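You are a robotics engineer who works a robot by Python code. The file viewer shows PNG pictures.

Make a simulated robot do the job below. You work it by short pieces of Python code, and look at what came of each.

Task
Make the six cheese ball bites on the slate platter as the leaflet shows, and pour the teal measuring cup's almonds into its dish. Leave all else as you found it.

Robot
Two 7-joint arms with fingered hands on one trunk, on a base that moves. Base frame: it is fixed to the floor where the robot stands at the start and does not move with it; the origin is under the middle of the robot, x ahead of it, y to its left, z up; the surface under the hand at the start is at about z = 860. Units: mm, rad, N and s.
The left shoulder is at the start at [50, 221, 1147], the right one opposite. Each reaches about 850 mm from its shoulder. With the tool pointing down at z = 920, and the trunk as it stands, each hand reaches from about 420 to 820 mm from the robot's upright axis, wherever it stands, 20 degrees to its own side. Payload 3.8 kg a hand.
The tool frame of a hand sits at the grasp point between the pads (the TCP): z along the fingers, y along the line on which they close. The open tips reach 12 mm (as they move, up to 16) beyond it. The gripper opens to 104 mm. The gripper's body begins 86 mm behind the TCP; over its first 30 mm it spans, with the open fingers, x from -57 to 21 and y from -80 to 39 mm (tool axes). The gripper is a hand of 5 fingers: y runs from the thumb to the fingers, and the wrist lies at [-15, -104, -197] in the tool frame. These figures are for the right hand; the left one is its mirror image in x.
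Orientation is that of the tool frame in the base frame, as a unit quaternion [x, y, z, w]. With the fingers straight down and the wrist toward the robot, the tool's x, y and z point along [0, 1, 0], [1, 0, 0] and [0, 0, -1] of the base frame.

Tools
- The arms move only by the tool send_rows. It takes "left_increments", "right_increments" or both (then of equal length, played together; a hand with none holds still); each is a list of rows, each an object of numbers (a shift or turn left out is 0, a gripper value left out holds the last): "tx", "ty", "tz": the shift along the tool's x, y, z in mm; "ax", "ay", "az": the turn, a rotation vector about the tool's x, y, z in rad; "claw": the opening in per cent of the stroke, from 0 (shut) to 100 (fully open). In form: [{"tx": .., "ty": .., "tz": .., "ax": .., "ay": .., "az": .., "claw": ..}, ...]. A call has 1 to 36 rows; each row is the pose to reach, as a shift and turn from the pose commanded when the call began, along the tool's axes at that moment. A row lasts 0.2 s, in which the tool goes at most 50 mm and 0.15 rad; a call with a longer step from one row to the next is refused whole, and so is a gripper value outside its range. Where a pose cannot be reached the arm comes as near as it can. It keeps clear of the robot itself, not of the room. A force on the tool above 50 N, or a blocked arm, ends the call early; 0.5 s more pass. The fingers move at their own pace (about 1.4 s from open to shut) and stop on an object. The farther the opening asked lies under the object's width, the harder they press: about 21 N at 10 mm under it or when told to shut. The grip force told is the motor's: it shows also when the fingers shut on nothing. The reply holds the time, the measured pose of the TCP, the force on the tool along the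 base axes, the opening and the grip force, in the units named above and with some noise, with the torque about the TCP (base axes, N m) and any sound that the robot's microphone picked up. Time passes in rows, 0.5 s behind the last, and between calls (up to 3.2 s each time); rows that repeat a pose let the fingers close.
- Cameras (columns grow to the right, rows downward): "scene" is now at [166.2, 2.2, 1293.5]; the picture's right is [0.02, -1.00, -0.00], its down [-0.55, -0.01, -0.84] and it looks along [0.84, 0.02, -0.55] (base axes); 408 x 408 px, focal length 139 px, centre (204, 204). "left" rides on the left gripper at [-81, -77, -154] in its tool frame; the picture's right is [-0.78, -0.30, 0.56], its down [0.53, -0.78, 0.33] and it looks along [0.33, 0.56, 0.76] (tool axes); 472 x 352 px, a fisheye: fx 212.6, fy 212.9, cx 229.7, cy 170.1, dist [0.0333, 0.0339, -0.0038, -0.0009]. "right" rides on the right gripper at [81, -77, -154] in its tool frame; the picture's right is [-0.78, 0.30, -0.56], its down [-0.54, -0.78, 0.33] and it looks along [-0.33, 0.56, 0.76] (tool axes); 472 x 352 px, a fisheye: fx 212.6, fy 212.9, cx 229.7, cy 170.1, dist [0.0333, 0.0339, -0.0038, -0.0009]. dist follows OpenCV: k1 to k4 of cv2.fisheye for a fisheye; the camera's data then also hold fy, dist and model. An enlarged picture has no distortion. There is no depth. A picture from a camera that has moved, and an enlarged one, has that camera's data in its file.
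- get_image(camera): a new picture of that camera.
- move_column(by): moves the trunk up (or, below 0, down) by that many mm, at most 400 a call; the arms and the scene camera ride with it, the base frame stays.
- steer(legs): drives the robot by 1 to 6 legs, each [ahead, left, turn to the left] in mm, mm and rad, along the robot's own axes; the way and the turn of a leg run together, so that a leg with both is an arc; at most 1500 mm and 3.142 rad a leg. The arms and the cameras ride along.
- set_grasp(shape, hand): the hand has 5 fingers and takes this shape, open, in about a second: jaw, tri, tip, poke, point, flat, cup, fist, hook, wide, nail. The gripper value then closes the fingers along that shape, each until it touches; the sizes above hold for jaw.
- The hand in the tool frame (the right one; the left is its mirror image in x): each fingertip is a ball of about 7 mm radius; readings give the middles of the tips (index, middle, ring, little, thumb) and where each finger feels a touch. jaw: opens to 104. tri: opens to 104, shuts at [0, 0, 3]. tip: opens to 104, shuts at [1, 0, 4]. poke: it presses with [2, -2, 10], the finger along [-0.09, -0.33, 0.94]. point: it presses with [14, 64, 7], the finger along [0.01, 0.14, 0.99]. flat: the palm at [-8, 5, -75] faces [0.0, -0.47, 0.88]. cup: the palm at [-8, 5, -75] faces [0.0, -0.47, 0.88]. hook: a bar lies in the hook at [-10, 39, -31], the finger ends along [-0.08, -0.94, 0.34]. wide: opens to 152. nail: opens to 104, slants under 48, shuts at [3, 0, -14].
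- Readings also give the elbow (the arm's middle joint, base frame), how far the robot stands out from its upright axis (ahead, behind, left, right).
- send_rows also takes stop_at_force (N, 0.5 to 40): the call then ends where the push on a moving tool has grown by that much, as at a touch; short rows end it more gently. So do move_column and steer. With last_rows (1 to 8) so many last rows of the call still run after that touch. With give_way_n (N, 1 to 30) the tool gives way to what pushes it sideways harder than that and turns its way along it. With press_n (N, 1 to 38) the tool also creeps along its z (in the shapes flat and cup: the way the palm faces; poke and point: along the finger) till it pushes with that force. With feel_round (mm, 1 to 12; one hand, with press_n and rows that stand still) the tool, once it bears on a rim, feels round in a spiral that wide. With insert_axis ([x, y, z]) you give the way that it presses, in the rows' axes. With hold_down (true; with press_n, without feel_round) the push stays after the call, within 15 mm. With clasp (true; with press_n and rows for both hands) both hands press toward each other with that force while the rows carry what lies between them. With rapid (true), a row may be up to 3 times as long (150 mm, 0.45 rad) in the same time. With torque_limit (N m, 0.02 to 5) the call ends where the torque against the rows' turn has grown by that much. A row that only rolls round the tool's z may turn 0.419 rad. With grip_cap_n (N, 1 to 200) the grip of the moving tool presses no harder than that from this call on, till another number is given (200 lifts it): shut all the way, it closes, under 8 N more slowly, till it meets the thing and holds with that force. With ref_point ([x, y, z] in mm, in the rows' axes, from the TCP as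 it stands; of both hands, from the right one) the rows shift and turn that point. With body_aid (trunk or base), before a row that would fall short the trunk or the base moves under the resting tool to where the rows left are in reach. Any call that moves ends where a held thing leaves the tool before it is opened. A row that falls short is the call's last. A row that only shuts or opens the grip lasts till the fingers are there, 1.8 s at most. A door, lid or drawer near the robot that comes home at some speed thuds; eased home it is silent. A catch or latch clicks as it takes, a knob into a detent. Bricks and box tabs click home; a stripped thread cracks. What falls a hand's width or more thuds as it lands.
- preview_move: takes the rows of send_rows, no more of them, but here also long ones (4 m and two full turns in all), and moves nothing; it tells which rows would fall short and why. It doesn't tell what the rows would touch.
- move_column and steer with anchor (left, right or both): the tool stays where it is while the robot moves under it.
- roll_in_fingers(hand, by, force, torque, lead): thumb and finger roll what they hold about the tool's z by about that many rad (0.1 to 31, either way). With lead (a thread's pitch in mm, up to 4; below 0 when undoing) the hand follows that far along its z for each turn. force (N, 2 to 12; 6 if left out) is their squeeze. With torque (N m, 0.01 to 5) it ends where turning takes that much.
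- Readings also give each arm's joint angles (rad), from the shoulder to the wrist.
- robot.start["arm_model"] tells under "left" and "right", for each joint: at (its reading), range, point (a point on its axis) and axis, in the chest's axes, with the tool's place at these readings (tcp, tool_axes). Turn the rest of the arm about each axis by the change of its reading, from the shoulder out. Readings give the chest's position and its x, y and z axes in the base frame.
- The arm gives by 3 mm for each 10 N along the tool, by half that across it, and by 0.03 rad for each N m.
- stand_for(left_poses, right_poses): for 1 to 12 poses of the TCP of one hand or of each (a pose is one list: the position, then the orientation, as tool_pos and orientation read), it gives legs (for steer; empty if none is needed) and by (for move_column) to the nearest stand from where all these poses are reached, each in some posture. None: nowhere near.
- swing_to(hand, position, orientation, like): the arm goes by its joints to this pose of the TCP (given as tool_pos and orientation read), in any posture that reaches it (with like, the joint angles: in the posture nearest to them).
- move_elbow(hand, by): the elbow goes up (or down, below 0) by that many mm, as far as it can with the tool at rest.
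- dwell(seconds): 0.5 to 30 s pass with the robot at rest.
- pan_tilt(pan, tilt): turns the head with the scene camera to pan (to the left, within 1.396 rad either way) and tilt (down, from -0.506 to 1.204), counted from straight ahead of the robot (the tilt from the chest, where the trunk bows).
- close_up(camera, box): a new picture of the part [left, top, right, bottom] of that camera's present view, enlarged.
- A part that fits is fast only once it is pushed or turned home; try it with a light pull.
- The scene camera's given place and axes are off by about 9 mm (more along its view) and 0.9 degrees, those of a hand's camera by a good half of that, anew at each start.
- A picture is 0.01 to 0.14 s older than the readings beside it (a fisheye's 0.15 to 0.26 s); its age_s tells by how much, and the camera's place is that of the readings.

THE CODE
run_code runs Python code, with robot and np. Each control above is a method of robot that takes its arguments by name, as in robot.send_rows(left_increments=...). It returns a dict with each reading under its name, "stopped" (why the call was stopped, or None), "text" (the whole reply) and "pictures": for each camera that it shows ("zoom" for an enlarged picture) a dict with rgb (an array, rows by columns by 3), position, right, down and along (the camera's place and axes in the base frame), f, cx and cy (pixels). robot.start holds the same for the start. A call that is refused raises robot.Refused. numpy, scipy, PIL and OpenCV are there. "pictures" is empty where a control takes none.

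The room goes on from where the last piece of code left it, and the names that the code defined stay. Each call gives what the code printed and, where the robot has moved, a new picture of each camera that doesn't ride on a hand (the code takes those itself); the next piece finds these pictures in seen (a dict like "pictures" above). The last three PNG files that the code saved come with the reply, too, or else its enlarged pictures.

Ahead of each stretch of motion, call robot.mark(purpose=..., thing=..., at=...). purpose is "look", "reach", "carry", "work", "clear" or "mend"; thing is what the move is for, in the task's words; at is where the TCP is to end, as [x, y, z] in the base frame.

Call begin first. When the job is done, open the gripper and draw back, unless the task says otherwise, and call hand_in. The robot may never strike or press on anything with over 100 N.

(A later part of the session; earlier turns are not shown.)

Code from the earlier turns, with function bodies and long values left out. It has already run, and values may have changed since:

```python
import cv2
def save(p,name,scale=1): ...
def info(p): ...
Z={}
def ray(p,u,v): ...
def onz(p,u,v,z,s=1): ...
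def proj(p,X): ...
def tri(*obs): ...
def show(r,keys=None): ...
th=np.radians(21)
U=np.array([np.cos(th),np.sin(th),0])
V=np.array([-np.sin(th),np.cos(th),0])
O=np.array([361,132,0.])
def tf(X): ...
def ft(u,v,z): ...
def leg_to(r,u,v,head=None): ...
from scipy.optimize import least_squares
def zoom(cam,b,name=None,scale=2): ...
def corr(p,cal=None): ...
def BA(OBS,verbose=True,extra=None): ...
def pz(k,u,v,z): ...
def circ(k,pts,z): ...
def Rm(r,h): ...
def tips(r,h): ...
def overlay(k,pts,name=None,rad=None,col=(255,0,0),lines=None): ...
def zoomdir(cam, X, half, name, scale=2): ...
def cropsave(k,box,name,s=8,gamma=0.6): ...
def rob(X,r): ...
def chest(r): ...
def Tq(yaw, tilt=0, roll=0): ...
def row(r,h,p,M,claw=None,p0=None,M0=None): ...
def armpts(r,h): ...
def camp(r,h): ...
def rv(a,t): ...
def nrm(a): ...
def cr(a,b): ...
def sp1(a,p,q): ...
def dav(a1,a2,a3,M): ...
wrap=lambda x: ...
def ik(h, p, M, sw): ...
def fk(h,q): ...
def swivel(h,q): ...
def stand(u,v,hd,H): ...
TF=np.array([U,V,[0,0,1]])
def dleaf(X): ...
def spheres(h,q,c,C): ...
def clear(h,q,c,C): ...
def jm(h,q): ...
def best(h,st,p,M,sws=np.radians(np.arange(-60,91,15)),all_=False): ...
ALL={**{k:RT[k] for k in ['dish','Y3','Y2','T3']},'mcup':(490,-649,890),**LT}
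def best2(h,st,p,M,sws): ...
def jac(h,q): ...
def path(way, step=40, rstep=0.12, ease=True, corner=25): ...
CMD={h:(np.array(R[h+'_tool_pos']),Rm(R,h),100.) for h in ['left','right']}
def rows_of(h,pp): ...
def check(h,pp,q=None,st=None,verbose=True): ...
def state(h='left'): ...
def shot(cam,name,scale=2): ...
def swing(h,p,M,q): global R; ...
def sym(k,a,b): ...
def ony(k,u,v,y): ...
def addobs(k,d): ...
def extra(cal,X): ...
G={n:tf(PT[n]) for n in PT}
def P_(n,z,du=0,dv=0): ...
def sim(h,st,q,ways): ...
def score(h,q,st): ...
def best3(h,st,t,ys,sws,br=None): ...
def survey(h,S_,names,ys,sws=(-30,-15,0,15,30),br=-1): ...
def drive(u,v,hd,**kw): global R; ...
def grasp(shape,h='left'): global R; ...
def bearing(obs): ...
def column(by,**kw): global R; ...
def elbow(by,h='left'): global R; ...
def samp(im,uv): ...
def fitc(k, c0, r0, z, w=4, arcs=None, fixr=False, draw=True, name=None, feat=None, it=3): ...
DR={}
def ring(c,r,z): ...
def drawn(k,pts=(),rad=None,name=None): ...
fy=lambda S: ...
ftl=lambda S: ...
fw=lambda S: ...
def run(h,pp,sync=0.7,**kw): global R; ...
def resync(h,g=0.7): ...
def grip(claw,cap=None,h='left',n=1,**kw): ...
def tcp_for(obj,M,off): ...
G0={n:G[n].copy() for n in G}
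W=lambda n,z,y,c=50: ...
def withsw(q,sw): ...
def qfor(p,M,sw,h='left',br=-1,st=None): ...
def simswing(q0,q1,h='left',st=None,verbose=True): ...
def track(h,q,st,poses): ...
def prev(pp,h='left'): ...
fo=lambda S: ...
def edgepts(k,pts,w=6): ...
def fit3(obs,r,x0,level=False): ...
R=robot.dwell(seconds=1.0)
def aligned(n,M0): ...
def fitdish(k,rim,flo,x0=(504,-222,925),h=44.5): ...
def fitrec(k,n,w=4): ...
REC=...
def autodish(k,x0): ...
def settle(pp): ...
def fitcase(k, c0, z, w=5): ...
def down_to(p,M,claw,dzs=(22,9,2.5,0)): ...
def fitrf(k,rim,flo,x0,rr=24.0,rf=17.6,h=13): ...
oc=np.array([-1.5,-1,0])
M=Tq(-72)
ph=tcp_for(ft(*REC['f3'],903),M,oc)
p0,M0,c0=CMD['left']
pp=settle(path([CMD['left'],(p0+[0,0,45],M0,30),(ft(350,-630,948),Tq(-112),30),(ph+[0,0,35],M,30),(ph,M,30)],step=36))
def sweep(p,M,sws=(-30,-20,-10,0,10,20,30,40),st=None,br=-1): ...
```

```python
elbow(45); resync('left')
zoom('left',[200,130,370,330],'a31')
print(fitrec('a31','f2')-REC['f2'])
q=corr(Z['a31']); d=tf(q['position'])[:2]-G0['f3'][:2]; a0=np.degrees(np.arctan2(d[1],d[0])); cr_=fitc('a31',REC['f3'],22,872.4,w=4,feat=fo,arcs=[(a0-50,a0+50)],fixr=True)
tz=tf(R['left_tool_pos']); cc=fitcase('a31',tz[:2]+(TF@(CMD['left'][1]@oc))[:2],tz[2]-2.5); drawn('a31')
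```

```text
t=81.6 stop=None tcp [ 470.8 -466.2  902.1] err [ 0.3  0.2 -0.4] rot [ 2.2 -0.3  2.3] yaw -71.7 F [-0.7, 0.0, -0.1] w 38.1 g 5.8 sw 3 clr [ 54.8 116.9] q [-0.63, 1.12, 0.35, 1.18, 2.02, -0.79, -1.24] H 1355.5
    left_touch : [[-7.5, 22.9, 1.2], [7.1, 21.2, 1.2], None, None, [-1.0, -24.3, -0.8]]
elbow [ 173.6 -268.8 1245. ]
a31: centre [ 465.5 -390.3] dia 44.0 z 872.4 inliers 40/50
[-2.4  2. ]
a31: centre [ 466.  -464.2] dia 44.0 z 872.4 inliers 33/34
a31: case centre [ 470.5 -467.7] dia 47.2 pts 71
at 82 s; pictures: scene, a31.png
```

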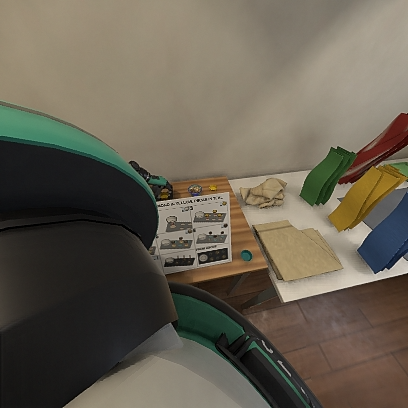

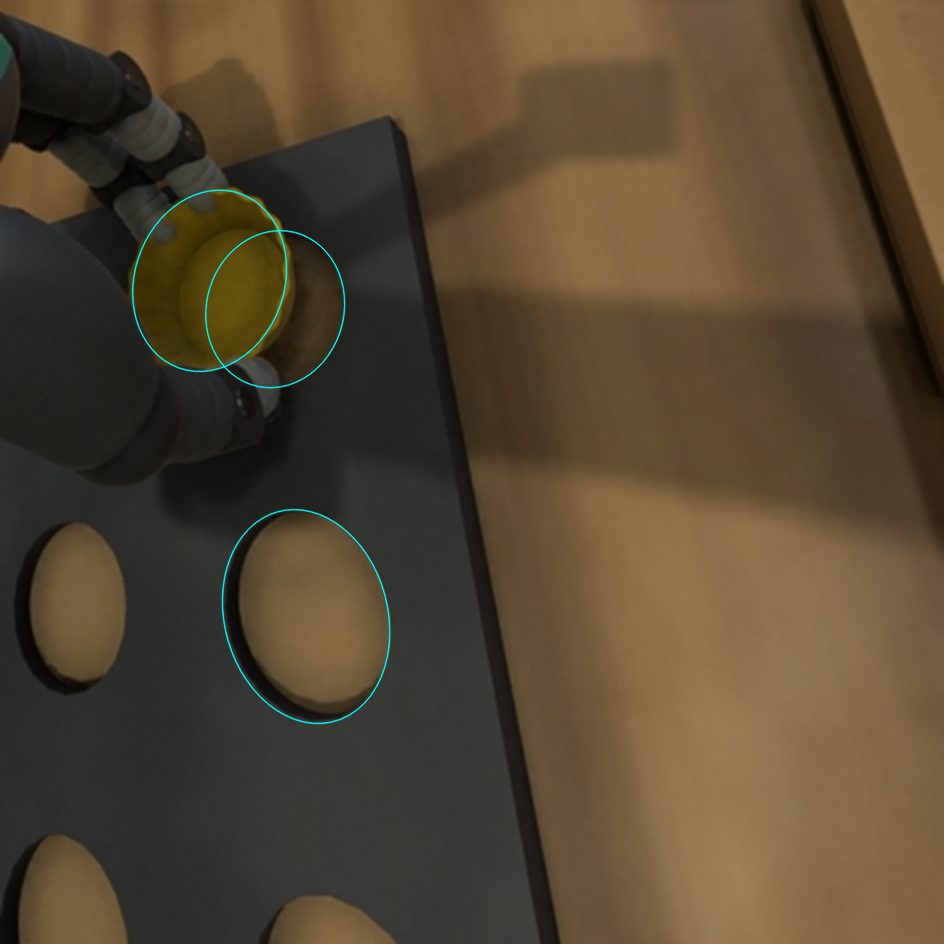

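```python
p0,M,_=CMD['left']; pl_=p0-3.8*U+2.3*V; pl_[2]=883.5
pp=[(pl_+[0,0,d],M,30) for d in (12,6,2,0)]
run('left',pp); print(R['left_fingertips'])
if np.linalg.norm(R['left_wrist_force'])<4:
    robot.mark(purpose='clear',thing='yellow case',at=(pl_+[0,0,50]).tolist())
    p0=CMD['left'][0]; run('left',[(p0,M,57),(p0+[0,0,8],M,57),(p0+[0,0,28],M,60),(p0+[0,0,44],M,62),(p0+[0,0,46],M,62)])
zoom('left',[200,130,370,330],'a32'); print(fitrec('a32','f2')-REC['f2']); cc=fitcase('a32',np.array(REC['f3'])+[-2,2],880.5); drawn('a32')
```

```text
t=82.7 stop=None tcp [ 465.9 -465.   886.5] err [-1. -1.  3.] rot [ 1.1 -0.1  1.2] yaw -71.7 F [0.3, 0.7, 5.9] w 38.8 g 6.2 sw 2 clr [ 41.7 121.6] q [-0.57, 1.09, 0.3, 1.14, 2.01, -0.79, -1.27] H 1354.9
    left_touch : [[-9.9, 23.2, 3.6], [8.7, 22.1, 5.8], None, None, [-1.8, -29.0, 6.5]]
[[-9.1, 25.6, 3.9], [9.4, 24.6, 4.9], [25.0, -4.5, -65.8], [37.0, -4.4, -70.4], [0.3, -28.5, 2.6]]
a32: centre [ 466.2 -391.8] dia 44.0 z 872.4 inliers 42/50
[-1.7  0.5]
a32: case centre [ 469.  -469.6] dia 48.1 pts 79
at 83 s; pictures: scene, a32.png
```

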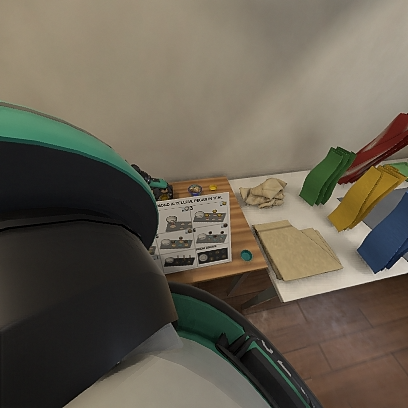

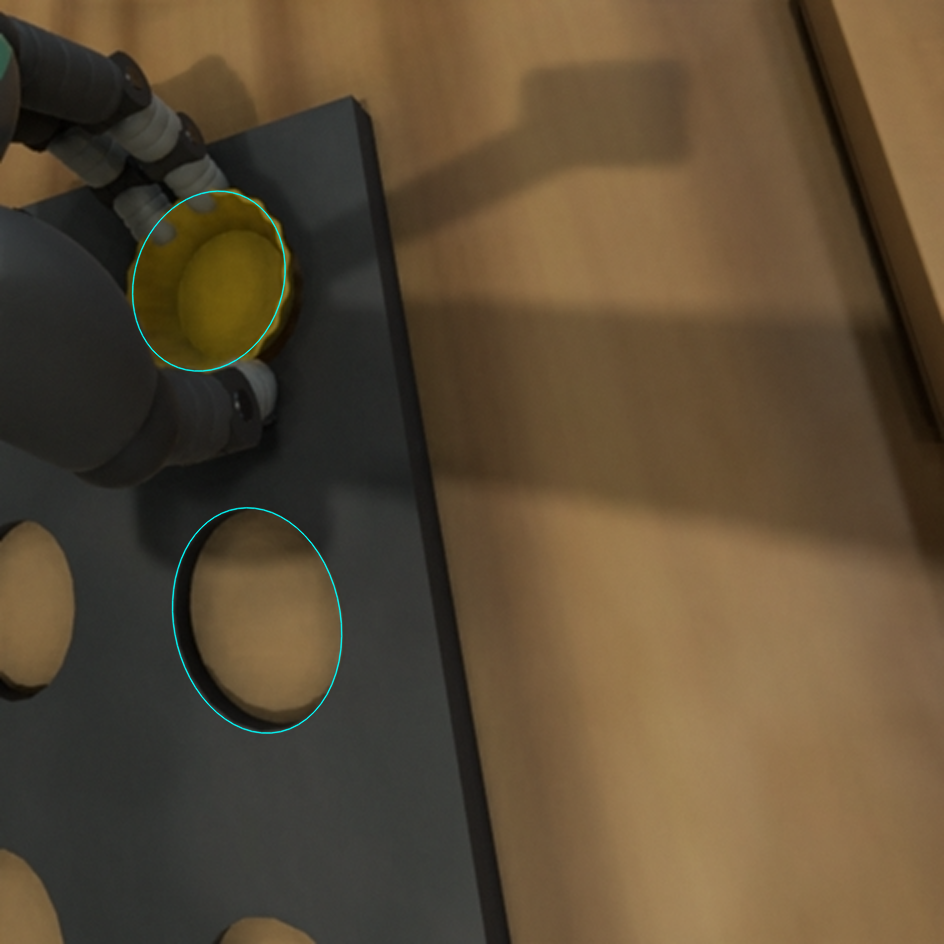

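```python
robot.mark(purpose='clear',thing='yellow case',at=(pl_+[0,0,50]).tolist())
p0=CMD['left'][0]+[0,0,3.3]
run('left',[(p0,M,30),(p0,M,57),(p0+[0,0,8],M,57),(p0+[0,0,28],M,60),(p0+[0,0,44],M,62),(p0+[0,0,46],M,62)])
zoom('left',[200,130,370,330],'a32'); d=fitrec('a32','f2')-REC['f2']; cc=fitcase('a32',np.array(REC['f3'])+d,880.5); print(d,cc-REC['f3']-d); drawn('a32')
```

```text
t=85.0 stop=None tcp [ 465.3 -464.8  931.4] err [-1.6 -0.9 -1.4] rot [ 1.1 -0.1  1.2] yaw -71.7 F [0.5, -0.4, -0.3] w 64.8 g 0.0 sw 4 clr [ 74.5 120. ] q [-0.82, 1.13, 0.54, 1.29, 2.0, -0.8, -1.16] H 1355.0
a32: centre [ 465.9 -391.6] dia 44.0 z 872.4 inliers 40/50
a32: case centre [ 466.3 -467.5] dia 47.8 pts 112
[-2.   0.7] [ 0.1 -1.8]
at 85 s; pictures: scene, a32.png
```

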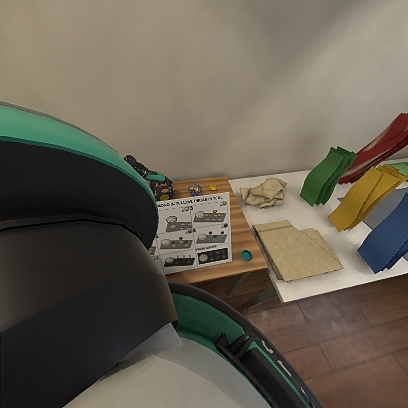

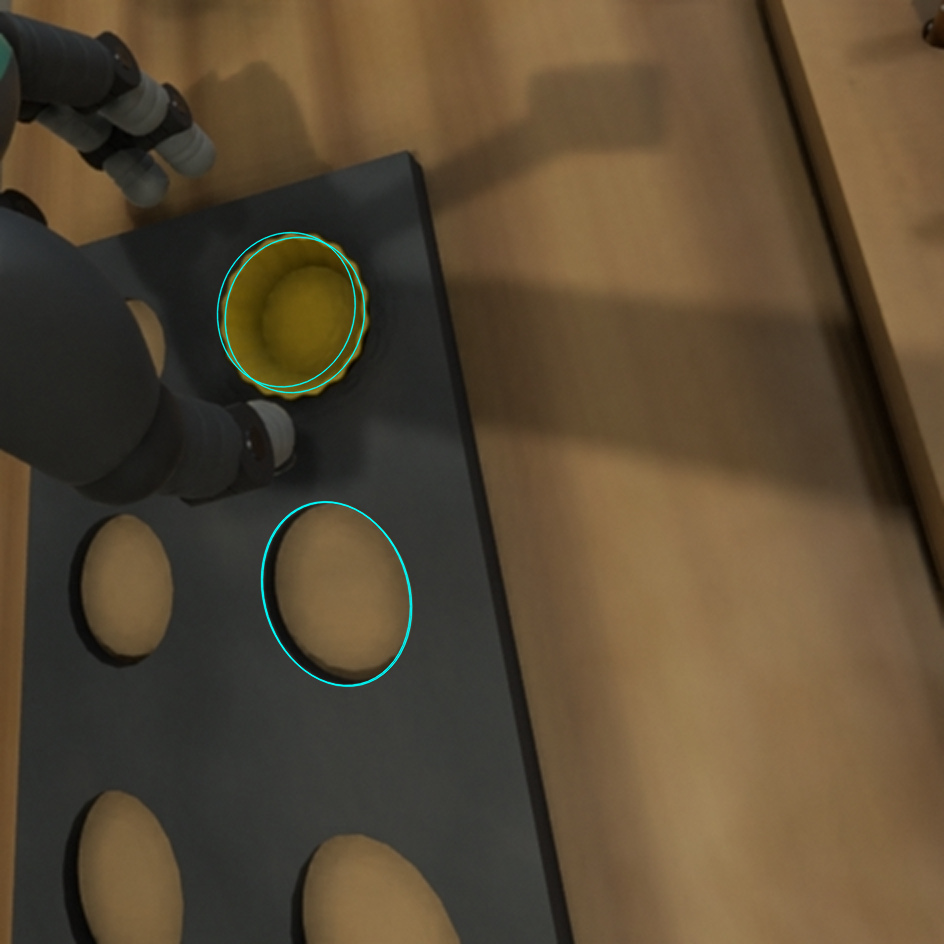

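```python
G['Y2'][:2]=[515,-765.2]
for y in (-25,-40,-55):
    print('yaw',y)
    pp=settle(path([CMD['left'],(ft(490,-620,960),Tq((y-72)/2),62),W('Y2',945,y,62),W('Y2',915,y,62)])); Q=check('left',pp)
    p2=path([pp[-1],W('Y2',877,y,62)]); Q=check('left',p2,Q[-1])
    for yb in (-35,-55):
        p3=path([p2[-1],W('Y2',945,y),(ft(*REC['b2'],945),Tq(yb),30),(ft(*REC['b2'],887),Tq(yb),30)]); check('left',p3,Q[-1])
```

```text
yaw -25
rows 11 leaflet 77@0 wall 84 jointmargin 0.01(j1) swivel [5, 10, 18, 29, 45, 50, 72, 76, 74, 77, 74]->74 q [-1.14, 2.5, 0.0, 1.39, 1.05, -0.21, 1.91]
rows 3 leaflet 133@2 wall 102 jointmargin 0.01(j1) swivel [77, 74, 77]->77 q [-1.14, 2.52, -0.03, 1.41, 0.99, -0.19, 1.99]
rows 14 leaflet 115@13 wall 41 jointmargin 0.01(j1) swivel [74, 75, 69, 62, 58, 58, 52]->48 q [-0.19, 1.48, -0.75, 0.97, 0.0, 0.33, 1.8]
rows 14 leaflet 86@13 wall 39 jointmargin 0.01(j1) swivel [74, 73, 69, 54, 43, 51, 35]->31 q [-0.03, 1.3, -0.62, 0.64, -0.38, 0.74, 1.64]
yaw -40
rows 11 leaflet 10@10 wall 69 jointmargin 0.33(j1) swivel [5, 9, 16, 16, 3, -8, -17, -25, -28, -28, -28]->-28 q [0.57, 0.81, -0.52, 0.99, 0.8, -0.75, 0.25]
rows 3 leaflet -4@2 wall 69 jointmargin 0.80(j4) swivel [-29, -29, -30]->-30 q [0.59, 0.73, -0.54, 0.84, 0.81, -0.66, 0.17]
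rows 14 leaflet 4@0 wall 41 jointmargin 0.01(j3) swivel [-29, -23, -9, 11, 42, 46, 43]->43 q [1.69, 1.68, -2.56, 1.15, 2.85, -0.26, -1.11]
rows 14 leaflet 4@0 wall 39 jointmargin 0.53(j1) swivel [-29, -23, -9, 7, 12, 5, -2]->-5 q [-0.17, 1.1, 0.11, 0.64, 2.03, -0.86, -1.31]
yaw -55
rows 11 leaflet 20@10 wall 68 jointmargin 0.35(j1) swivel [5, 8, 13, 12, 1, -9, -17, -23, -26, -27, -27]->-27 q [0.62, 0.82, -0.56, 0.88, 1.14, -0.72, -0.26]
rows 3 leaflet 6@2 wall 68 jointmargin 0.66(j4) swivel [-28, -29, -30]->-30 q [0.66, 0.73, -0.55, 0.7, 1.19, -0.65, -0.41]
rows 14 leaflet 14@0 wall 41 jointmargin 0.01(j3) swivel [-28, -21, -7, 12, 42, 45, 43]->43 q [1.69, 1.68, -2.56, 1.15, 2.85, -0.26, -1.11]
rows 14 leaflet 14@0 wall 39 jointmargin 0.52(j1) swivel [-28, -21, -9, 4, 12, 8, 1]->-2 q [-0.17, 1.12, 0.06, 0.64, 2.09, -0.85, -1.32]
at 85 s; pictures: none, as the robot has not moved
```

```python
q0=np.array(R['left_joint angles'])
for y in (-30,-45):
  for sw in (10,25):
    for z in (960,):
        q1=qfor(P_('Y2',z),Tq(y),sw); print(y,sw,z,end=''); o=simswing(q0,q1)
        Q=check('left',path([W('Y2',z,y),W('Y2',877,y),W('Y2',z,y)]),q1)
        for swb in (10,25):
            q2=qfor(ft(*REC['b2'],z),Tq(-40),swb); print('      back',swb,end=''); simswing(Q[-1],q2)
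print(o)
```

```text
-30 10 960 q1 [1.15, 1.07, -1.55, 1.16, 0.99, -0.67, 0.89] zmin 861 zmax 960 umax 515 tilt 18 leaflet 27 wall 71
rows 6 leaflet 87@2 wall 71 jointmargin 0.91(j4) swivel [11, 13, 14, 12, 11, 10]->10 q [1.15, 1.07, -1.55, 1.16, 0.99, -0.67, 0.89]
      back 10 q1 [-0.97, 1.21, 0.65, 1.14, 1.96, -0.61, -0.69] zmin 860 zmax 960 umax 544 tilt 17 leaflet 40 wall 40
      back 25 q1 [1.85, 1.82, -2.4, 1.14, 2.3, -0.49, -0.83] zmin 960 zmax 999 umax 578 tilt 8 leaflet 122 wall 5
-30 25 960 q1 [1.45, 1.04, -2.02, 1.16, 1.11, -0.55, 1.01] zmin 845 zmax 960 umax 515 tilt 21 leaflet 22 wall 71
rows 6 leaflet 112@2 wall 71 jointmargin 0.53(j3) swivel [27, 30, 32, 29, 26, 25]->25 q [1.45, 1.04, -2.03, 1.16, 1.12, -0.55, 1.01]
      back 10 q1 [-0.97, 1.21, 0.65, 1.14, 1.96, -0.61, -0.69] zmin 841 zmax 960 umax 544 tilt 21 leaflet 35 wall 40
      back 25 q1 [1.85, 1.82, -2.4, 1.14, 2.3, -0.49, -0.83] zmin 960 zmax 982 umax 571 tilt 7 leaflet 135 wall 12
-45 10 960 q1 [1.12, 1.09, -1.51, 1.1, 1.29, -0.55, 0.37] zmin 867 zmax 960 umax 515 tilt 13 leaflet 29 wall 68
rows 6 leaflet 83@2 wall 68 jointmargin 0.83(j4) swivel [11, 13, 13, 12, 11, 10]->10 q [1.12, 1.09, -1.52, 1.1, 1.3, -0.55, 0.37]
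      back 10 q1 [-0.97, 1.21, 0.65, 1.14, 1.96, -0.61, -0.69] zmin 868 zmax 960 umax 544 tilt 14 leaflet 42 wall 40
      back 25 q1 [1.85, 1.82, -2.4, 1.14, 2.3, -0.49, -0.83] zmin 960 zmax 1007 umax 589 tilt 7 leaflet 121 wall -4
-45 25 960 q1 [1.42, 1.06, -1.99, 1.1, 1.48, -0.42, 0.42] zmin 852 zmax 960 umax 515 tilt 17 leaflet 24 wall 68
rows 6 leaflet 109@2 wall 68 jointmargin 0.56(j3) swivel [27, 29, 30, 29, 27, 26]->26 q [1.43, 1.06, -2.01, 1.1, 1.49, -0.42, 0.43]
      back 10 q1 [-0.97, 1.21, 0.65, 1.14, 1.96, -0.61, -0.69] zmin 849 zmax 960 umax 544 tilt 17 leaflet 37 wall 40
      back 25 q1 [1.85, 1.82, -2.4, 1.14, 2.3, -0.49, -0.83] zmin 960 zmax 990 umax 582 tilt 5 leaflet 135 wall 3
[[ 467.4 -465.5  932.6    0.    74.5  120. ]
 [ 449.6 -501.   903.9    5.1   49.9  132.9]
 [ 433.  -539.7  881.6    9.3   32.8  145.9]
 [ 418.3 -579.3  865.9   12.7   24.4  158.1]
 [ 406.5 -617.9  856.2   15.1   23.8  168.2]
 [ 398.6 -653.8  852.    16.4   28.6  174.8]
 [ 395.7 -685.8  852.9   16.7   37.8  177.4]
 [ 398.7 -713.2  858.3   16.    50.3  174.7]
 [ 408.4 -735.4  868.2   14.3   65.9  165.6]
 [ 425.2 -752.   882.8   11.7   83.9  150. ]
 [ 449.  -762.8  902.6    8.4  103.7  127.9]
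 [ 479.4 -767.4  928.1    4.5  126.4  100.2]
 [ 515.1 -765.1  960.     0.   151.5   68. ]]
at 85 s; pictures: none, as the robot has not moved
```

```python
def stand(u,v,hd,H=1354.5):
    a=th+np.radians(hd); Rz=rv(np.array([0,0,1.]),a); return ft(u,v,0)+Rz@np.array([-29.6,2,H]),Rz@rv(np.array([0,1.,0]),.0035)
ALL.update(f2=(468,-392,887),b2=(544,-392,887),b1=(544,-318,887),b3=(544,-466,887),f1=(468,-318,887),f3=(468,-466,887),T3=(72,-814,876),mcup=(489,-648,895))
names=['b2','Y1','f1','T1','T2','f2','b1','b3','T3','A1','P2','A3','P3','s1','s6','mcup']
for hd in (-30,-38,-46):
    for v in (-520,-470,-420):
        survey('left',(-205,v,hd),names,range(-135,16,15))
```

```text
l (-205, -520, -30)  b2:70(15,30) Y1:75(15,-30) f1:94(-45,-30) T1:134(-30,-30) T2:121(-60,-30) f2:85(-60,0) b1:70(0,0) b3:63(0,30) T3:21(-45,-30) A1:84(-45,-30) P2:61(-90,-30) A3:72(-75,-30) P3:63(-90,-30) s1:55(-105,-30) s6:26(-120,0) mcup:41(-15,15)
l (-205, -470, -30)  b2:70(0,30) Y1:108(15,-30) f1:105(-45,-30) T1:140(-45,-30) T2:121(-60,-30) f2:97(-60,0) b1:70(0,15) b3:28(-15,0) T3:21(-45,-30) A1:84(-45,-30) P2:61(-90,-30) A3:71(-90,-30) P3:60(-105,-30) s1:55(-105,-30) s6:26(-120,-15) mcup:--
l (-205, -420, -30)  b2:47(0,0) Y1:115(15,-30) f1:108(-30,-30) T1:143(-45,-30) T2:122(-75,-30) f2:101(-60,-15) b1:70(0,15) b3:-- T3:21(-45,-30) A1:84(-45,-30) P2:61(-90,-30) A3:71(-105,-30) P3:61(-120,-30) s1:55(-105,-30) s6:26(-120,-15) mcup:--
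l (-205, -520, -38)  b2:70(15,30) Y1:100(15,-30) f1:94(-45,-30) T1:131(-60,-30) T2:127(-75,-30) f2:77(-60,-15) b1:68(0,-15) b3:70(0,30) T3:21(-45,0) A1:76(-60,-30) P2:61(-90,-30) A3:68(-75,-30) P3:63(-90,-30) s1:55(-105,-30) s6:26(-120,-15) mcup:85(-15,30)
l (-205, -470, -38)  b2:70(0,30) Y1:114(15,-30) f1:110(-60,-30) T1:133(-75,-30) T2:127(-75,-30) f2:92(-75,-15) b1:70(0,0) b3:70(0,30) T3:21(-45,-30) A1:76(-60,-30) P2:61(-90,-30) A3:66(-90,-30) P3:57(-105,-30) s1:55(-105,-30) s6:26(-120,-15) mcup:55(-30,15)
l (-205, -420, -38)  b2:70(0,30) Y1:119(15,-30) f1:113(-60,-30) T1:140(-75,-30) T2:127(-75,-30) f2:102(-75,-15) b1:70(0,30) b3:64(-15,15) T3:21(-45,-30) A1:75(-60,-30) P2:55(-90,-30) A3:63(-105,-30) P3:51(-135,-30) s1:55(-105,-30) s6:26(-120,-15) mcup:--
l (-205, -520, -46)  b2:56(15,0) Y1:104(15,-30) f1:98(-45,-15) T1:104(-60,-30) T2:117(-75,-30) f2:77(-60,-15) b1:70(0,-15) b3:70(15,30) T3:21(-45,0) A1:72(-75,-30) P2:61(-90,-30) A3:69(-75,-30) P3:40(-90,-30) s1:55(-105,-30) s6:26(-120,-15) mcup:91(15,30)
l (-205, -470, -46)  b2:67(15,0) Y1:115(15,-30) f1:113(-60,-30) T1:113(-75,-30) T2:118(-90,-30) f2:85(-45,-15) b1:70(0,-15) b3:70(0,30) T3:21(-45,0) A1:72(-75,-30) P2:60(-90,-30) A3:61(-90,-30) P3:42(-105,-30) s1:55(-105,-30) s6:26(-120,-15) mcup:93(-15,30)
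l (-205, -420, -46)  b2:70(0,0) Y1:121(15,-30) f1:113(-60,-30) T1:111(-90,-30) T2:118(-90,-30) f2:101(-75,-30) b1:70(0,-15) b3:70(0,30) T3:21(-45,-30) A1:72(-90,-30) P2:55(-105,-30) A3:55(-105,-30) P3:51(-120,-30) s1:55(-105,-30) s6:26(-120,-30) mcup:63(-30,15)
at 85 s; pictures: none, as the robot has not moved
```

```python
def evalpath(pp,q=None,st=None):
    st=st or chest(R); q=np.array(R['left_joint angles']) if q is None else q
    Q=track('left',q,st,[(p,M) for p,M,_ in pp]); cl=np.array([clear('left',x,*st) for x in Q]); J=np.array([jm('left',x) for x in Q]); dq=np.abs(np.diff(np.r_[[q],Q],axis=0)).max()
    return dict(leaf=cl[:,0].min(),wall=cl[:,1].min(),jm=J.min(),dq=dq,sw=np.degrees(swivel('left',Q[-1])),q=Q[-1],n=len(pp),j4=Q[:,3].min())
def fmt(e): return f"leaf {e['leaf']:.0f} wall {e['wall']:.0f} jm {e['jm']:.2f} dq {e['dq']:.2f} sw {e['sw']:.0f} n {e['n']} j4 {e['j4']:.2f} q {np.round(e['q'],2).tolist()}"
for ye in (-35,-50):
  for um,zm,ym in [(490,945,-72),(520,945,-72),(450,945,-72),(490,945,-50),(520,945,-50),(490,980,-72),(520,980,-60)]:
    pp=path([CMD['left'],(ft(um,-620,zm),Tq(ym),62),W('Y2',945,ye,62)]); print(ye,um,zm,ym,fmt(evalpath(pp)))
```

```text
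-35 490 945 -72 leaf 27 wall 70 jm 0.37 dq 0.31 sw -25 n 11 j4 1.11 q [0.58, 0.88, -0.57, 1.11, 0.74, -0.83, 0.45]
-35 520 945 -72 leaf 30 wall 65 jm 0.39 dq 0.33 sw -24 n 11 j4 1.06 q [0.59, 0.89, -0.59, 1.11, 0.75, -0.83, 0.46]
-35 450 945 -72 leaf 21 wall 70 jm 0.34 dq 0.31 sw -27 n 11 j4 1.11 q [0.56, 0.86, -0.52, 1.11, 0.72, -0.85, 0.43]
-35 490 945 -50 leaf 15 wall 70 jm 0.33 dq 0.52 sw -30 n 9 j4 1.11 q [0.55, 0.84, -0.48, 1.11, 0.7, -0.86, 0.41]
-35 520 945 -50 leaf 24 wall 64 jm 0.35 dq 0.39 sw -26 n 10 j4 1.11 q [0.57, 0.87, -0.55, 1.11, 0.73, -0.84, 0.44]
-35 490 980 -72 leaf 27 wall 70 jm 0.35 dq 0.37 sw -25 n 11 j4 1.11 q [0.58, 0.88, -0.57, 1.11, 0.74, -0.83, 0.45]
-35 520 980 -60 leaf 27 wall 64 jm 0.35 dq 0.39 sw -25 n 10 j4 1.11 q [0.58, 0.88, -0.57, 1.11, 0.74, -0.83, 0.45]
-50 490 945 -72 leaf 35 wall 68 jm 0.37 dq 0.32 sw -24 n 9 j4 1.03 q [0.61, 0.89, -0.58, 1.03, 1.04, -0.77, -0.01]
-50 520 945 -72 leaf 37 wall 66 jm 0.39 dq 0.30 sw -23 n 10 j4 1.03 q [0.62, 0.9, -0.6, 1.03, 1.05, -0.76, -0.0]
-50 450 945 -72 leaf 30 wall 68 jm 0.34 dq 0.36 sw -26 n 10 j4 1.03 q [0.6, 0.88, -0.54, 1.03, 1.02, -0.78, -0.02]
-50 490 945 -50 leaf 24 wall 68 jm 0.33 dq 0.52 sw -28 n 9 j4 1.03 q [0.58, 0.86, -0.49, 1.03, 0.99, -0.8, -0.04]
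-50 520 945 -50 leaf 31 wall 64 jm 0.35 dq 0.39 sw -25 n 10 j4 1.03 q [0.6, 0.88, -0.55, 1.03, 1.02, -0.78, -0.02]
-50 490 980 -72 leaf 35 wall 68 jm 0.35 dq 0.35 sw -24 n 10 j4 1.03 q [0.61, 0.89, -0.58, 1.03, 1.04, -0.77, -0.01]
-50 520 980 -60 leaf 34 wall 65 jm 0.35 dq 0.39 sw -24 n 10 j4 1.03 q [0.61, 0.89, -0.57, 1.03, 1.03, -0.77, -0.01]
at 85 s; pictures: none, as the robot has not moved
```

```python
robot.mark(purpose='reach',thing='yellow case',at=P_('Y2',877).tolist())
pp=path([CMD['left'],(ft(510,-620,975),Tq(-68),62),W('Y2',975,-48,62)],step=36); print(fmt(evalpath(pp))); prev(pp)
run('left',pp); elbow(75); resync('left')
zoomdir('left',P_('Y2',874),50,'a33'); c=fitcase('a33',G['Y2'],874); drawn('a33',tips(R,'left')[[0,1,4]],7)
```

```text
leaf 47 wall 68 jm 0.36 dq 0.34 sw -23 n 10 j4 1.12 q [0.61, 0.94, -0.57, 1.12, 1.0, -0.83, 0.1]
   preview: ['every row is in reach']
t=87.5 stop=None tcp [ 513.9 -765.7  974.9] err [-1.1 -0.5 -0.1] rot [-0.4  4.5 -5.7] yaw -48.3 F [0.4, -0.5, -0.5] w 64.8 g 0.0 sw -25 clr [43.7 68.6] q [0.61, 0.93, -0.54, 1.12, 0.99, -0.84, 0.08] H 1355.0
t=89.2 stop=None tcp [ 514.1 -765.3  975. ] err [-0.1  0.3  0.1] rot [ 1.9 -1.1 -2.9] yaw -48.3 F [-0.2, 0.0, -1.0] w 64.8 g 0.1 sw 8 clr [123.3  68. ] q [1.12, 1.11, -1.46, 1.12, 1.36, -0.58, 0.25] H 1354.5
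elbow [ 260.3 -436.7 1288. ]
a33: case centre [ 517.4 -764.3] dia 47.8 pts 120
at 89 s; pictures: scene, a33.png
```

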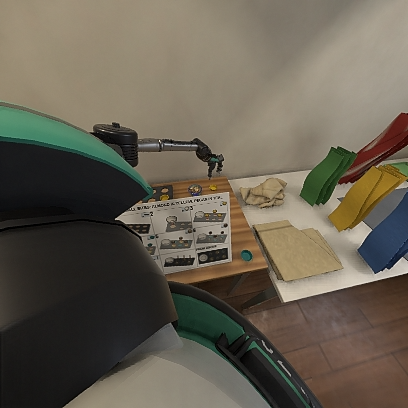

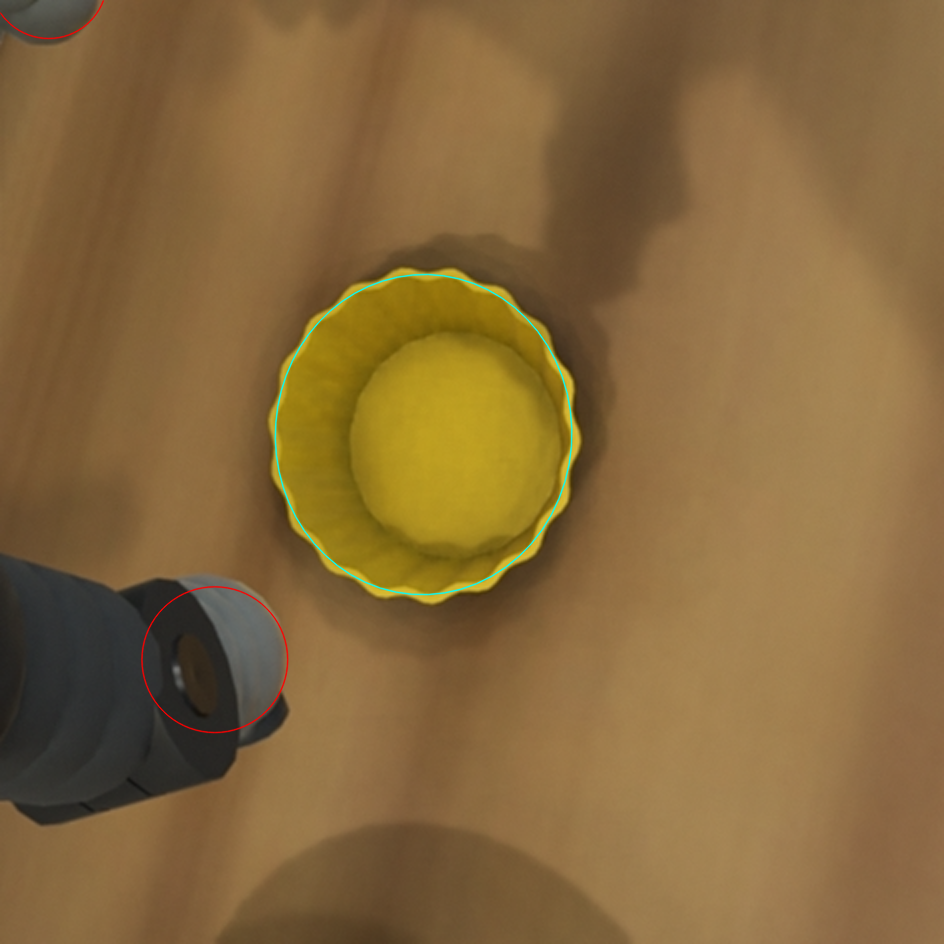

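```python
M=Tq(-48); pg=ft(*c,876)
pp=down_to(pg,M,62,(80,52,28,11,3,0))+[(pg,M,30)]; print(fmt(evalpath(pp)))
run('left',pp); print(R['left_fingertips'])
def ncontacts(): return sum(t is not None for t in (R.get('left_touch') or []))
if ncontacts()>=2:
    robot.mark(purpose='carry',thing='yellow case',at=ft(*REC['b2'],887).tolist())
    p0=CMD['left'][0]; run('left',[(p0+[0,0,d],M,30) for d in (8,30,58,78,84)])
    q=np.array(R['left_joint angles'])
    for t in np.linspace(0,1,5):
        st=stand(-216+11*t,-577+97*t,-56+18*t); p,M_,_,_=fk('left',q); print(tf(st[0]+st[1]@p),np.array(clear('left',q,*st)))
zoom('left',[200,130,320,250],'a34')
```

```text
leaf 68 wall 65 jm 0.72 dq 0.09 sw 10 n 7 j4 0.76 q [0.95, 0.88, -1.43, 0.76, 1.57, -0.4, -0.01]
t=92.0 stop=None tcp [ 516.9 -764.3  876. ] err [-0.5  0.   0. ] rot [0.  0.  3.2] yaw -47.8 F [0.1, -0.8, -0.6] w 40.3 g 6.0 sw 9 clr [65.9 65.1] q [0.94, 0.87, -1.39, 0.75, 1.54, -0.42, -0.01] H 1354.8
    left_touch : [[-8.5, 21.7, 2.6], [6.8, 21.3, 2.2], None, None, [-0.2, -24.4, -0.4]]
[[-8.6, 26.1, 3.8], [9.3, 26.4, 4.4], [24.9, -7.0, -59.9], [35.8, -8.0, -65.7], [-0.1, -29.9, 2.9]]
t=93.4 stop=None tcp [ 518.7 -764.   960.9] err [1.7 0.3 0.9] rot [0.  0.  3.2] yaw -47.8 F [-0.2, 0.0, -0.7] w 39.6 g 5.7 sw 8 clr [115.5  62.6] q [1.09, 1.07, -1.44, 1.06, 1.38, -0.55, 0.22] H 1355.3
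    left_touch : [[-9.4, 21.4, 2.1], [6.9, 21.4, 1.2], None, None, [0.5, -24.7, 0.2]]
[ 517.2 -766.4  960.7] [113.9  65.8]
[ 532.6 -684.   960.7] [111.9  50.7]
[ 543.3 -600.8  960.7] [109.7  40.6]
[ 549.4 -517.2  960.7] [110.6  35.5]
[ 550.8 -433.5  960.7] [123.9  35.4]
at 93 s; pictures: scene, a34.png
```

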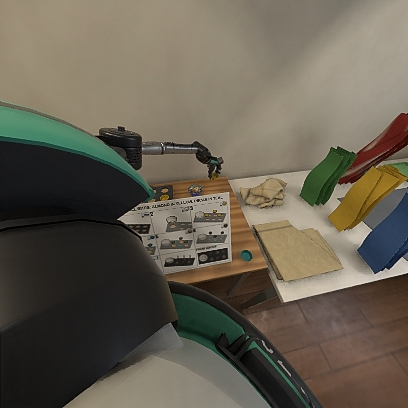

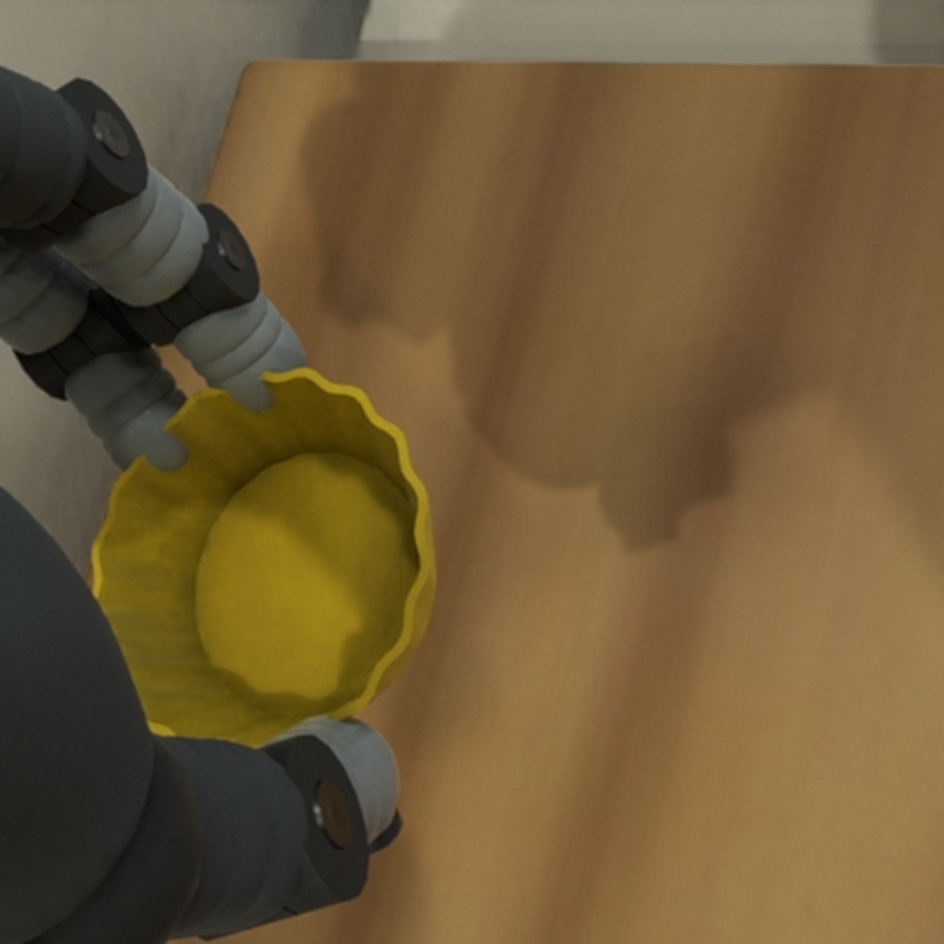

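```python
drive(-210,-480,-38); print([l for l in R['text'].split('\n') if 'trunk' in l or 'stop' in l])
if not R['stopped']:
    M=Tq(-35); ph=tcp_for(ft(*REC['b2'],910),M,oc)
    pp=settle(path([CMD['left'],(ph+[0,0,25],M,30),(ph,M,30)],step=30)); print(fmt(evalpath(pp)))
```

```text
leg [-66.7  70.5   0.3] -> stand [-206.3 -479.3] -37.8 None
t=95.3 stop=None tcp [ 548.8 -431.3  961.1] err [0. 0. 0.] rot [0. 0. 0.] yaw -29.9 F [-1.2, -0.3, 0.1] w 39.6 g 5.8 sw 8 clr [125.5  36.4] q [1.09, 1.07, -1.44, 1.05, 1.38, -0.56, 0.22] H 1355.5
    left_touch : [[-8.7, 20.7, 1.1], [7.5, 20.8, 2.4], None, None, [0.3, -25.0, -0.4]]
['trunk travel left (down, up): [-425.0, 31.0]', 'stops so far: 4']
leaf 109 wall 38 jm 0.85 dq 0.22 sw 10 n 5 j4 0.89 q [0.94, 1.04, -1.37, 0.89, 1.71, -0.46, -0.25]
at 95 s; pictures: scene
```

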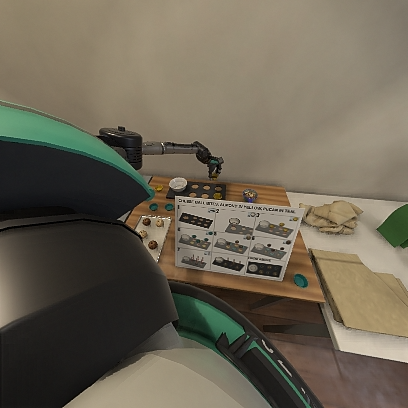

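```python
run('left',pp)
def look_rec(k,n,others):
    zoom('left',[200,130,380,330],k); DR[k]=[]
    ds=[fitrec(k,o,w=5)-REC[o] for o in others]; print('offsets',np.array(ds))
    q=corr(Z[k]); d=tf(q['position'])[:2]-G0[n][:2]; a0=np.degrees(np.arctan2(d[1],d[0])); c=fitc(k,REC[n]+(np.mean(ds,0) if ds else 0),22,872.4,w=3 if ds else 5,feat=fo,arcs=[(a0-55,a0+55)],fixr=True); print('own offset',c-REC[n]); drawn(k); return c
crec=look_rec('a35','b2',['f2'])
```

```text
t=96.6 stop=None tcp [ 545.6 -393.2  911.3] err [-0.  -2.   1.3] rot [0.  0.  3.4] yaw -34.8 F [1.0, -0.3, 0.6] w 39.7 g 5.7 sw 10 clr [107.5  40.2] q [0.93, 1.04, -1.35, 0.89, 1.69, -0.47, -0.23] H 1355.4
    left_touch : [[-7.9, 21.0, 2.4], [7.5, 21.3, 1.5], None, None, [0.1, -24.1, 0.4]]
a35: centre [ 469.  -390.3] dia 44.0 z 872.4 inliers 43/50
offsets [[1.1 2. ]]
a35: centre [ 545.3 -391.5] dia 44.0 z 872.4 inliers 19/37
own offset [1.3 0.3]
at 97 s; pictures: scene, a35.png
```

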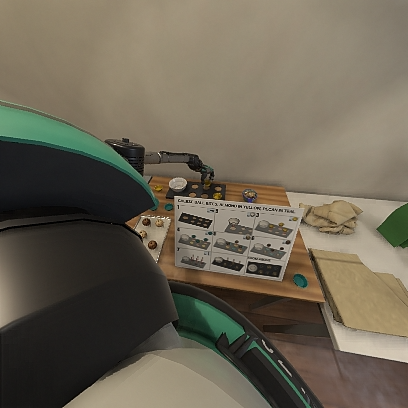

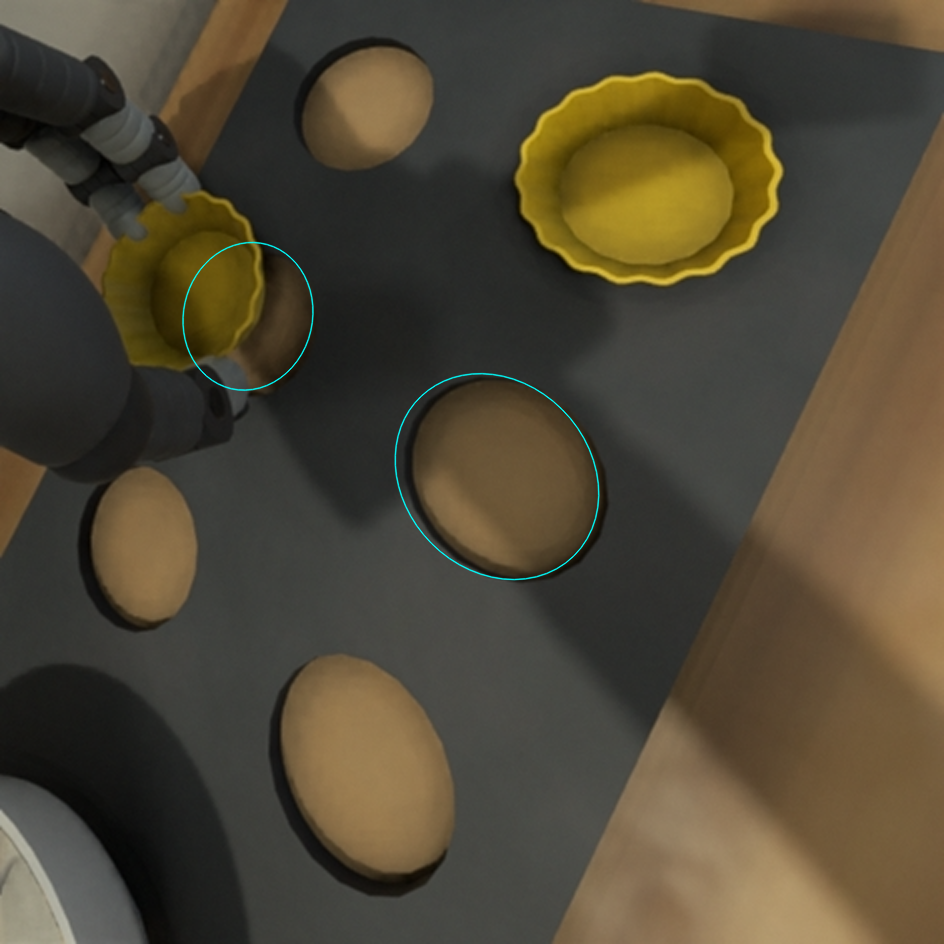

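```python
def fitrec(k,n,w=5,c0=None,zt=872.4,zf=865.2,arcs=None):
    q=corr(Z[k]); im=cv2.GaussianBlur(Z[k]['rgb'].astype(np.float32),(0,0),.7); c=np.array(REC[n] if c0 is None else c0,float); o=tf(q['position'])
    an=np.radians(np.arange(0,360,3.)); D=np.c_[np.cos(an),np.sin(an)]; kk=(o[2]-zf)/(o[2]-zt)
    for ww in (w+3,2.5):
        rr=21+np.arange(-ww,ww+.01,.1); P=c+rr[None,:,None]*D[:,None,:]; uv=proj(q,O+P[...,0:1]*U+P[...,1:2]*V+[0,0,zt]); S=samp(im,uv)
        f=S[...,0]-S[...,2]; g=-np.gradient(f,axis=1); j=g.argmax(1); i=np.arange(len(an)); e=uv[i,j]; H_,W_=im.shape[:2]
        ins=S[i,np.maximum(j-8,0)]; outs=S[i,np.minimum(j+8,len(rr)-1)]
        ok=(e.min(1)>2)&(e[:,0]<W_-2)&(e[:,1]<H_-2)&(j>2)&(j<len(rr)-3)&(ins[:,2]>.3*ins[:,0])&(ins[:,0]>1.3*ins[:,2])&(outs[:,0]<1.25*outs[:,2]+4)
        E=P[i,j][ok]; E2=o[:2]+(E-o[:2])*kk
        s=least_squares(lambda x:np.maximum(np.linalg.norm(E-x,axis=1),np.linalg.norm(E2-x,axis=1))-21.9,c,loss='cauchy',f_scale=.3); c=s.x
    DR.setdefault(k,[]).append(ring(c,22,zt)); print(f'  {n}: off {c-REC[n]} pts {(np.abs(s.fun)<.5).sum()}/{len(E)}'); return c
DR['a35']=[]
for n in ['f2','f1','b1','b3','b2']: fitrec('a35',n)
fitcase('a35',REC['f3'],881); drawn('a35')
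for k in ['a14','a31','a32','a25f']:
    print(k)
    for n in ['f2','b2']: fitrec(k,n)
```

```text
f2: off [-0.7  1.5] pts 102/113
  f1: off [-0.9  1.7] pts 59/63
  b1: off [-1.   1.4] pts 44/48
  b3: off [-0.5  1.4] pts 70/78
  b2: off [-0.6  1.4] pts 50/53
a35: case centre [ 467.5 -466. ] dia 47.9 pts 120
a14
  f2: off [-0.2  0.2] pts 59/61
  b2: off [-0.3 -0. ] pts 42/56
a31
  f2: off [-2.5  1.8] pts 65/70
  b2: off [-3.3  1.9] pts 42/45
a32
  f2: off [-2.2  0.6] pts 71/73
  b2: off [-2.2  0.5] pts 44/48
a25f
  f2: off [-0.3  1.1] pts 29/33
  b2: off [-0.5  1.1] pts 17/18
at 97 s; pictures: a35.png
```

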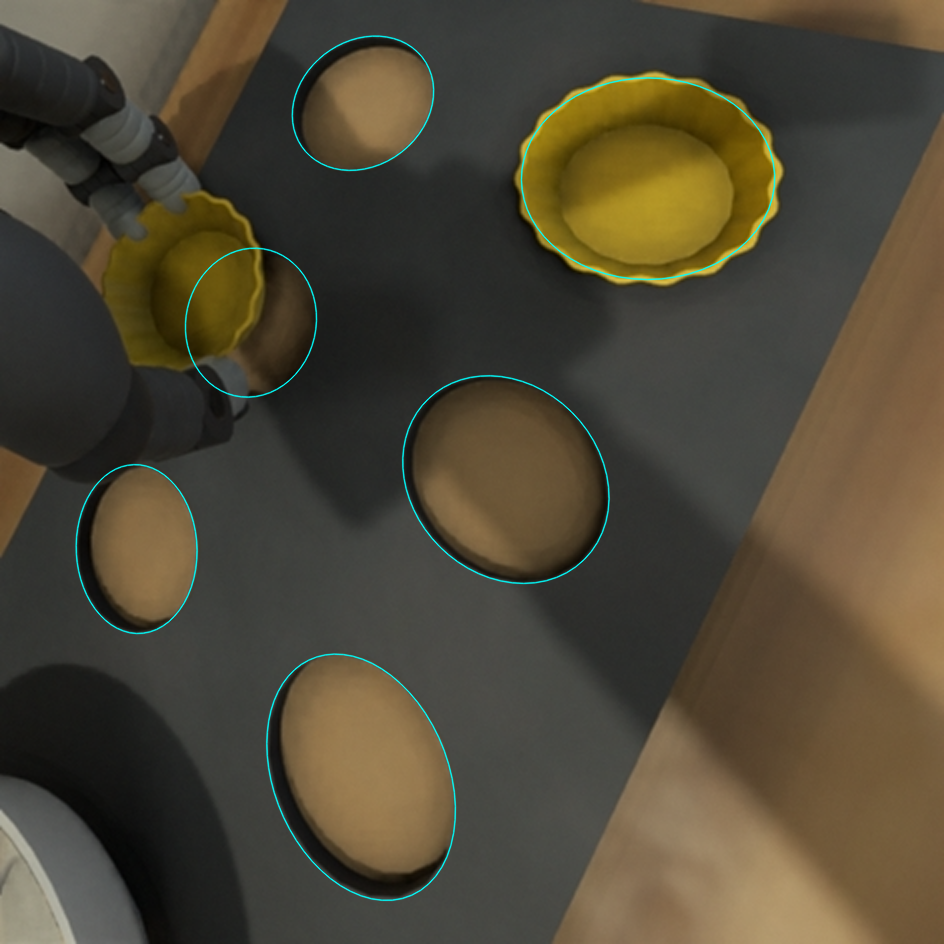

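```python
def place(cxy,z,off,claw_hold,claw_open,thing,up=45,zs=(14,6,1.5,0)):
    p0,M,_=CMD['left']; pl_=tcp_for(ft(cxy[0],cxy[1],z),M,[off[0],off[1],0])
    run('left',[(pl_+[0,0,d],M,claw_hold) for d in zs if z+d<p0[2]-1 or d==0],sync=0)
    if np.linalg.norm(R['left_wrist_force'])>4.5 or R['stopped']: print('HELD: force'); return False
    robot.mark(purpose='clear',thing=thing,at=(pl_+[0,0,up]).tolist())
    run('left',[(pl_,M,claw_open)]+[(pl_+[0,0,d],M,claw_open) for d in (7,up*.55,up*.96,up)]); return True
place(np.array(REC['b2'])+[-.7,1.4],887.3,oc,30,57,'yellow case')
zoom('left',[200,130,380,330],'a36'); d=fitrec('a36','f2')-REC['f2']; cc=fitcase('a36',np.array(REC['b2'])+d,881); print(cc-REC['b2']-d); drawn('a36')
```

```text
t=97.8 stop=None tcp [ 546.5 -390.1  887.7] err [ 1.5 -0.3  0.4] rot [0.  0.  1.7] yaw -34.8 F [-0.1, -0.2, -0.3] w 39.3 g 6.4 sw 9 clr [91.2 41.5] q [0.88, 0.98, -1.31, 0.8, 1.76, -0.45, -0.34] H 1355.4
    left_touch : [[-9.4, 21.1, 2.2], [5.4, 20.8, 2.1], None, None, [0.3, -25.0, -0.3]]
t=100.8 stop=None tcp [ 545.  -388.6  930.7] err [ 0.   1.1 -1.6] rot [0.  0.  1.7] yaw -34.8 F [-0.4, -0.8, -0.2] w 60.2 g 0.1 sw 9 clr [122.8  40.4] q [0.94, 1.1, -1.34, 0.97, 1.64, -0.5, -0.17] H 1355.4
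  f2: off [-0.3  2.7] pts 91/105
a36: case centre [ 544.3 -390.3] dia 47.6 pts 111
[ 0.5 -1.1]
at 101 s; pictures: scene, a36.png
```

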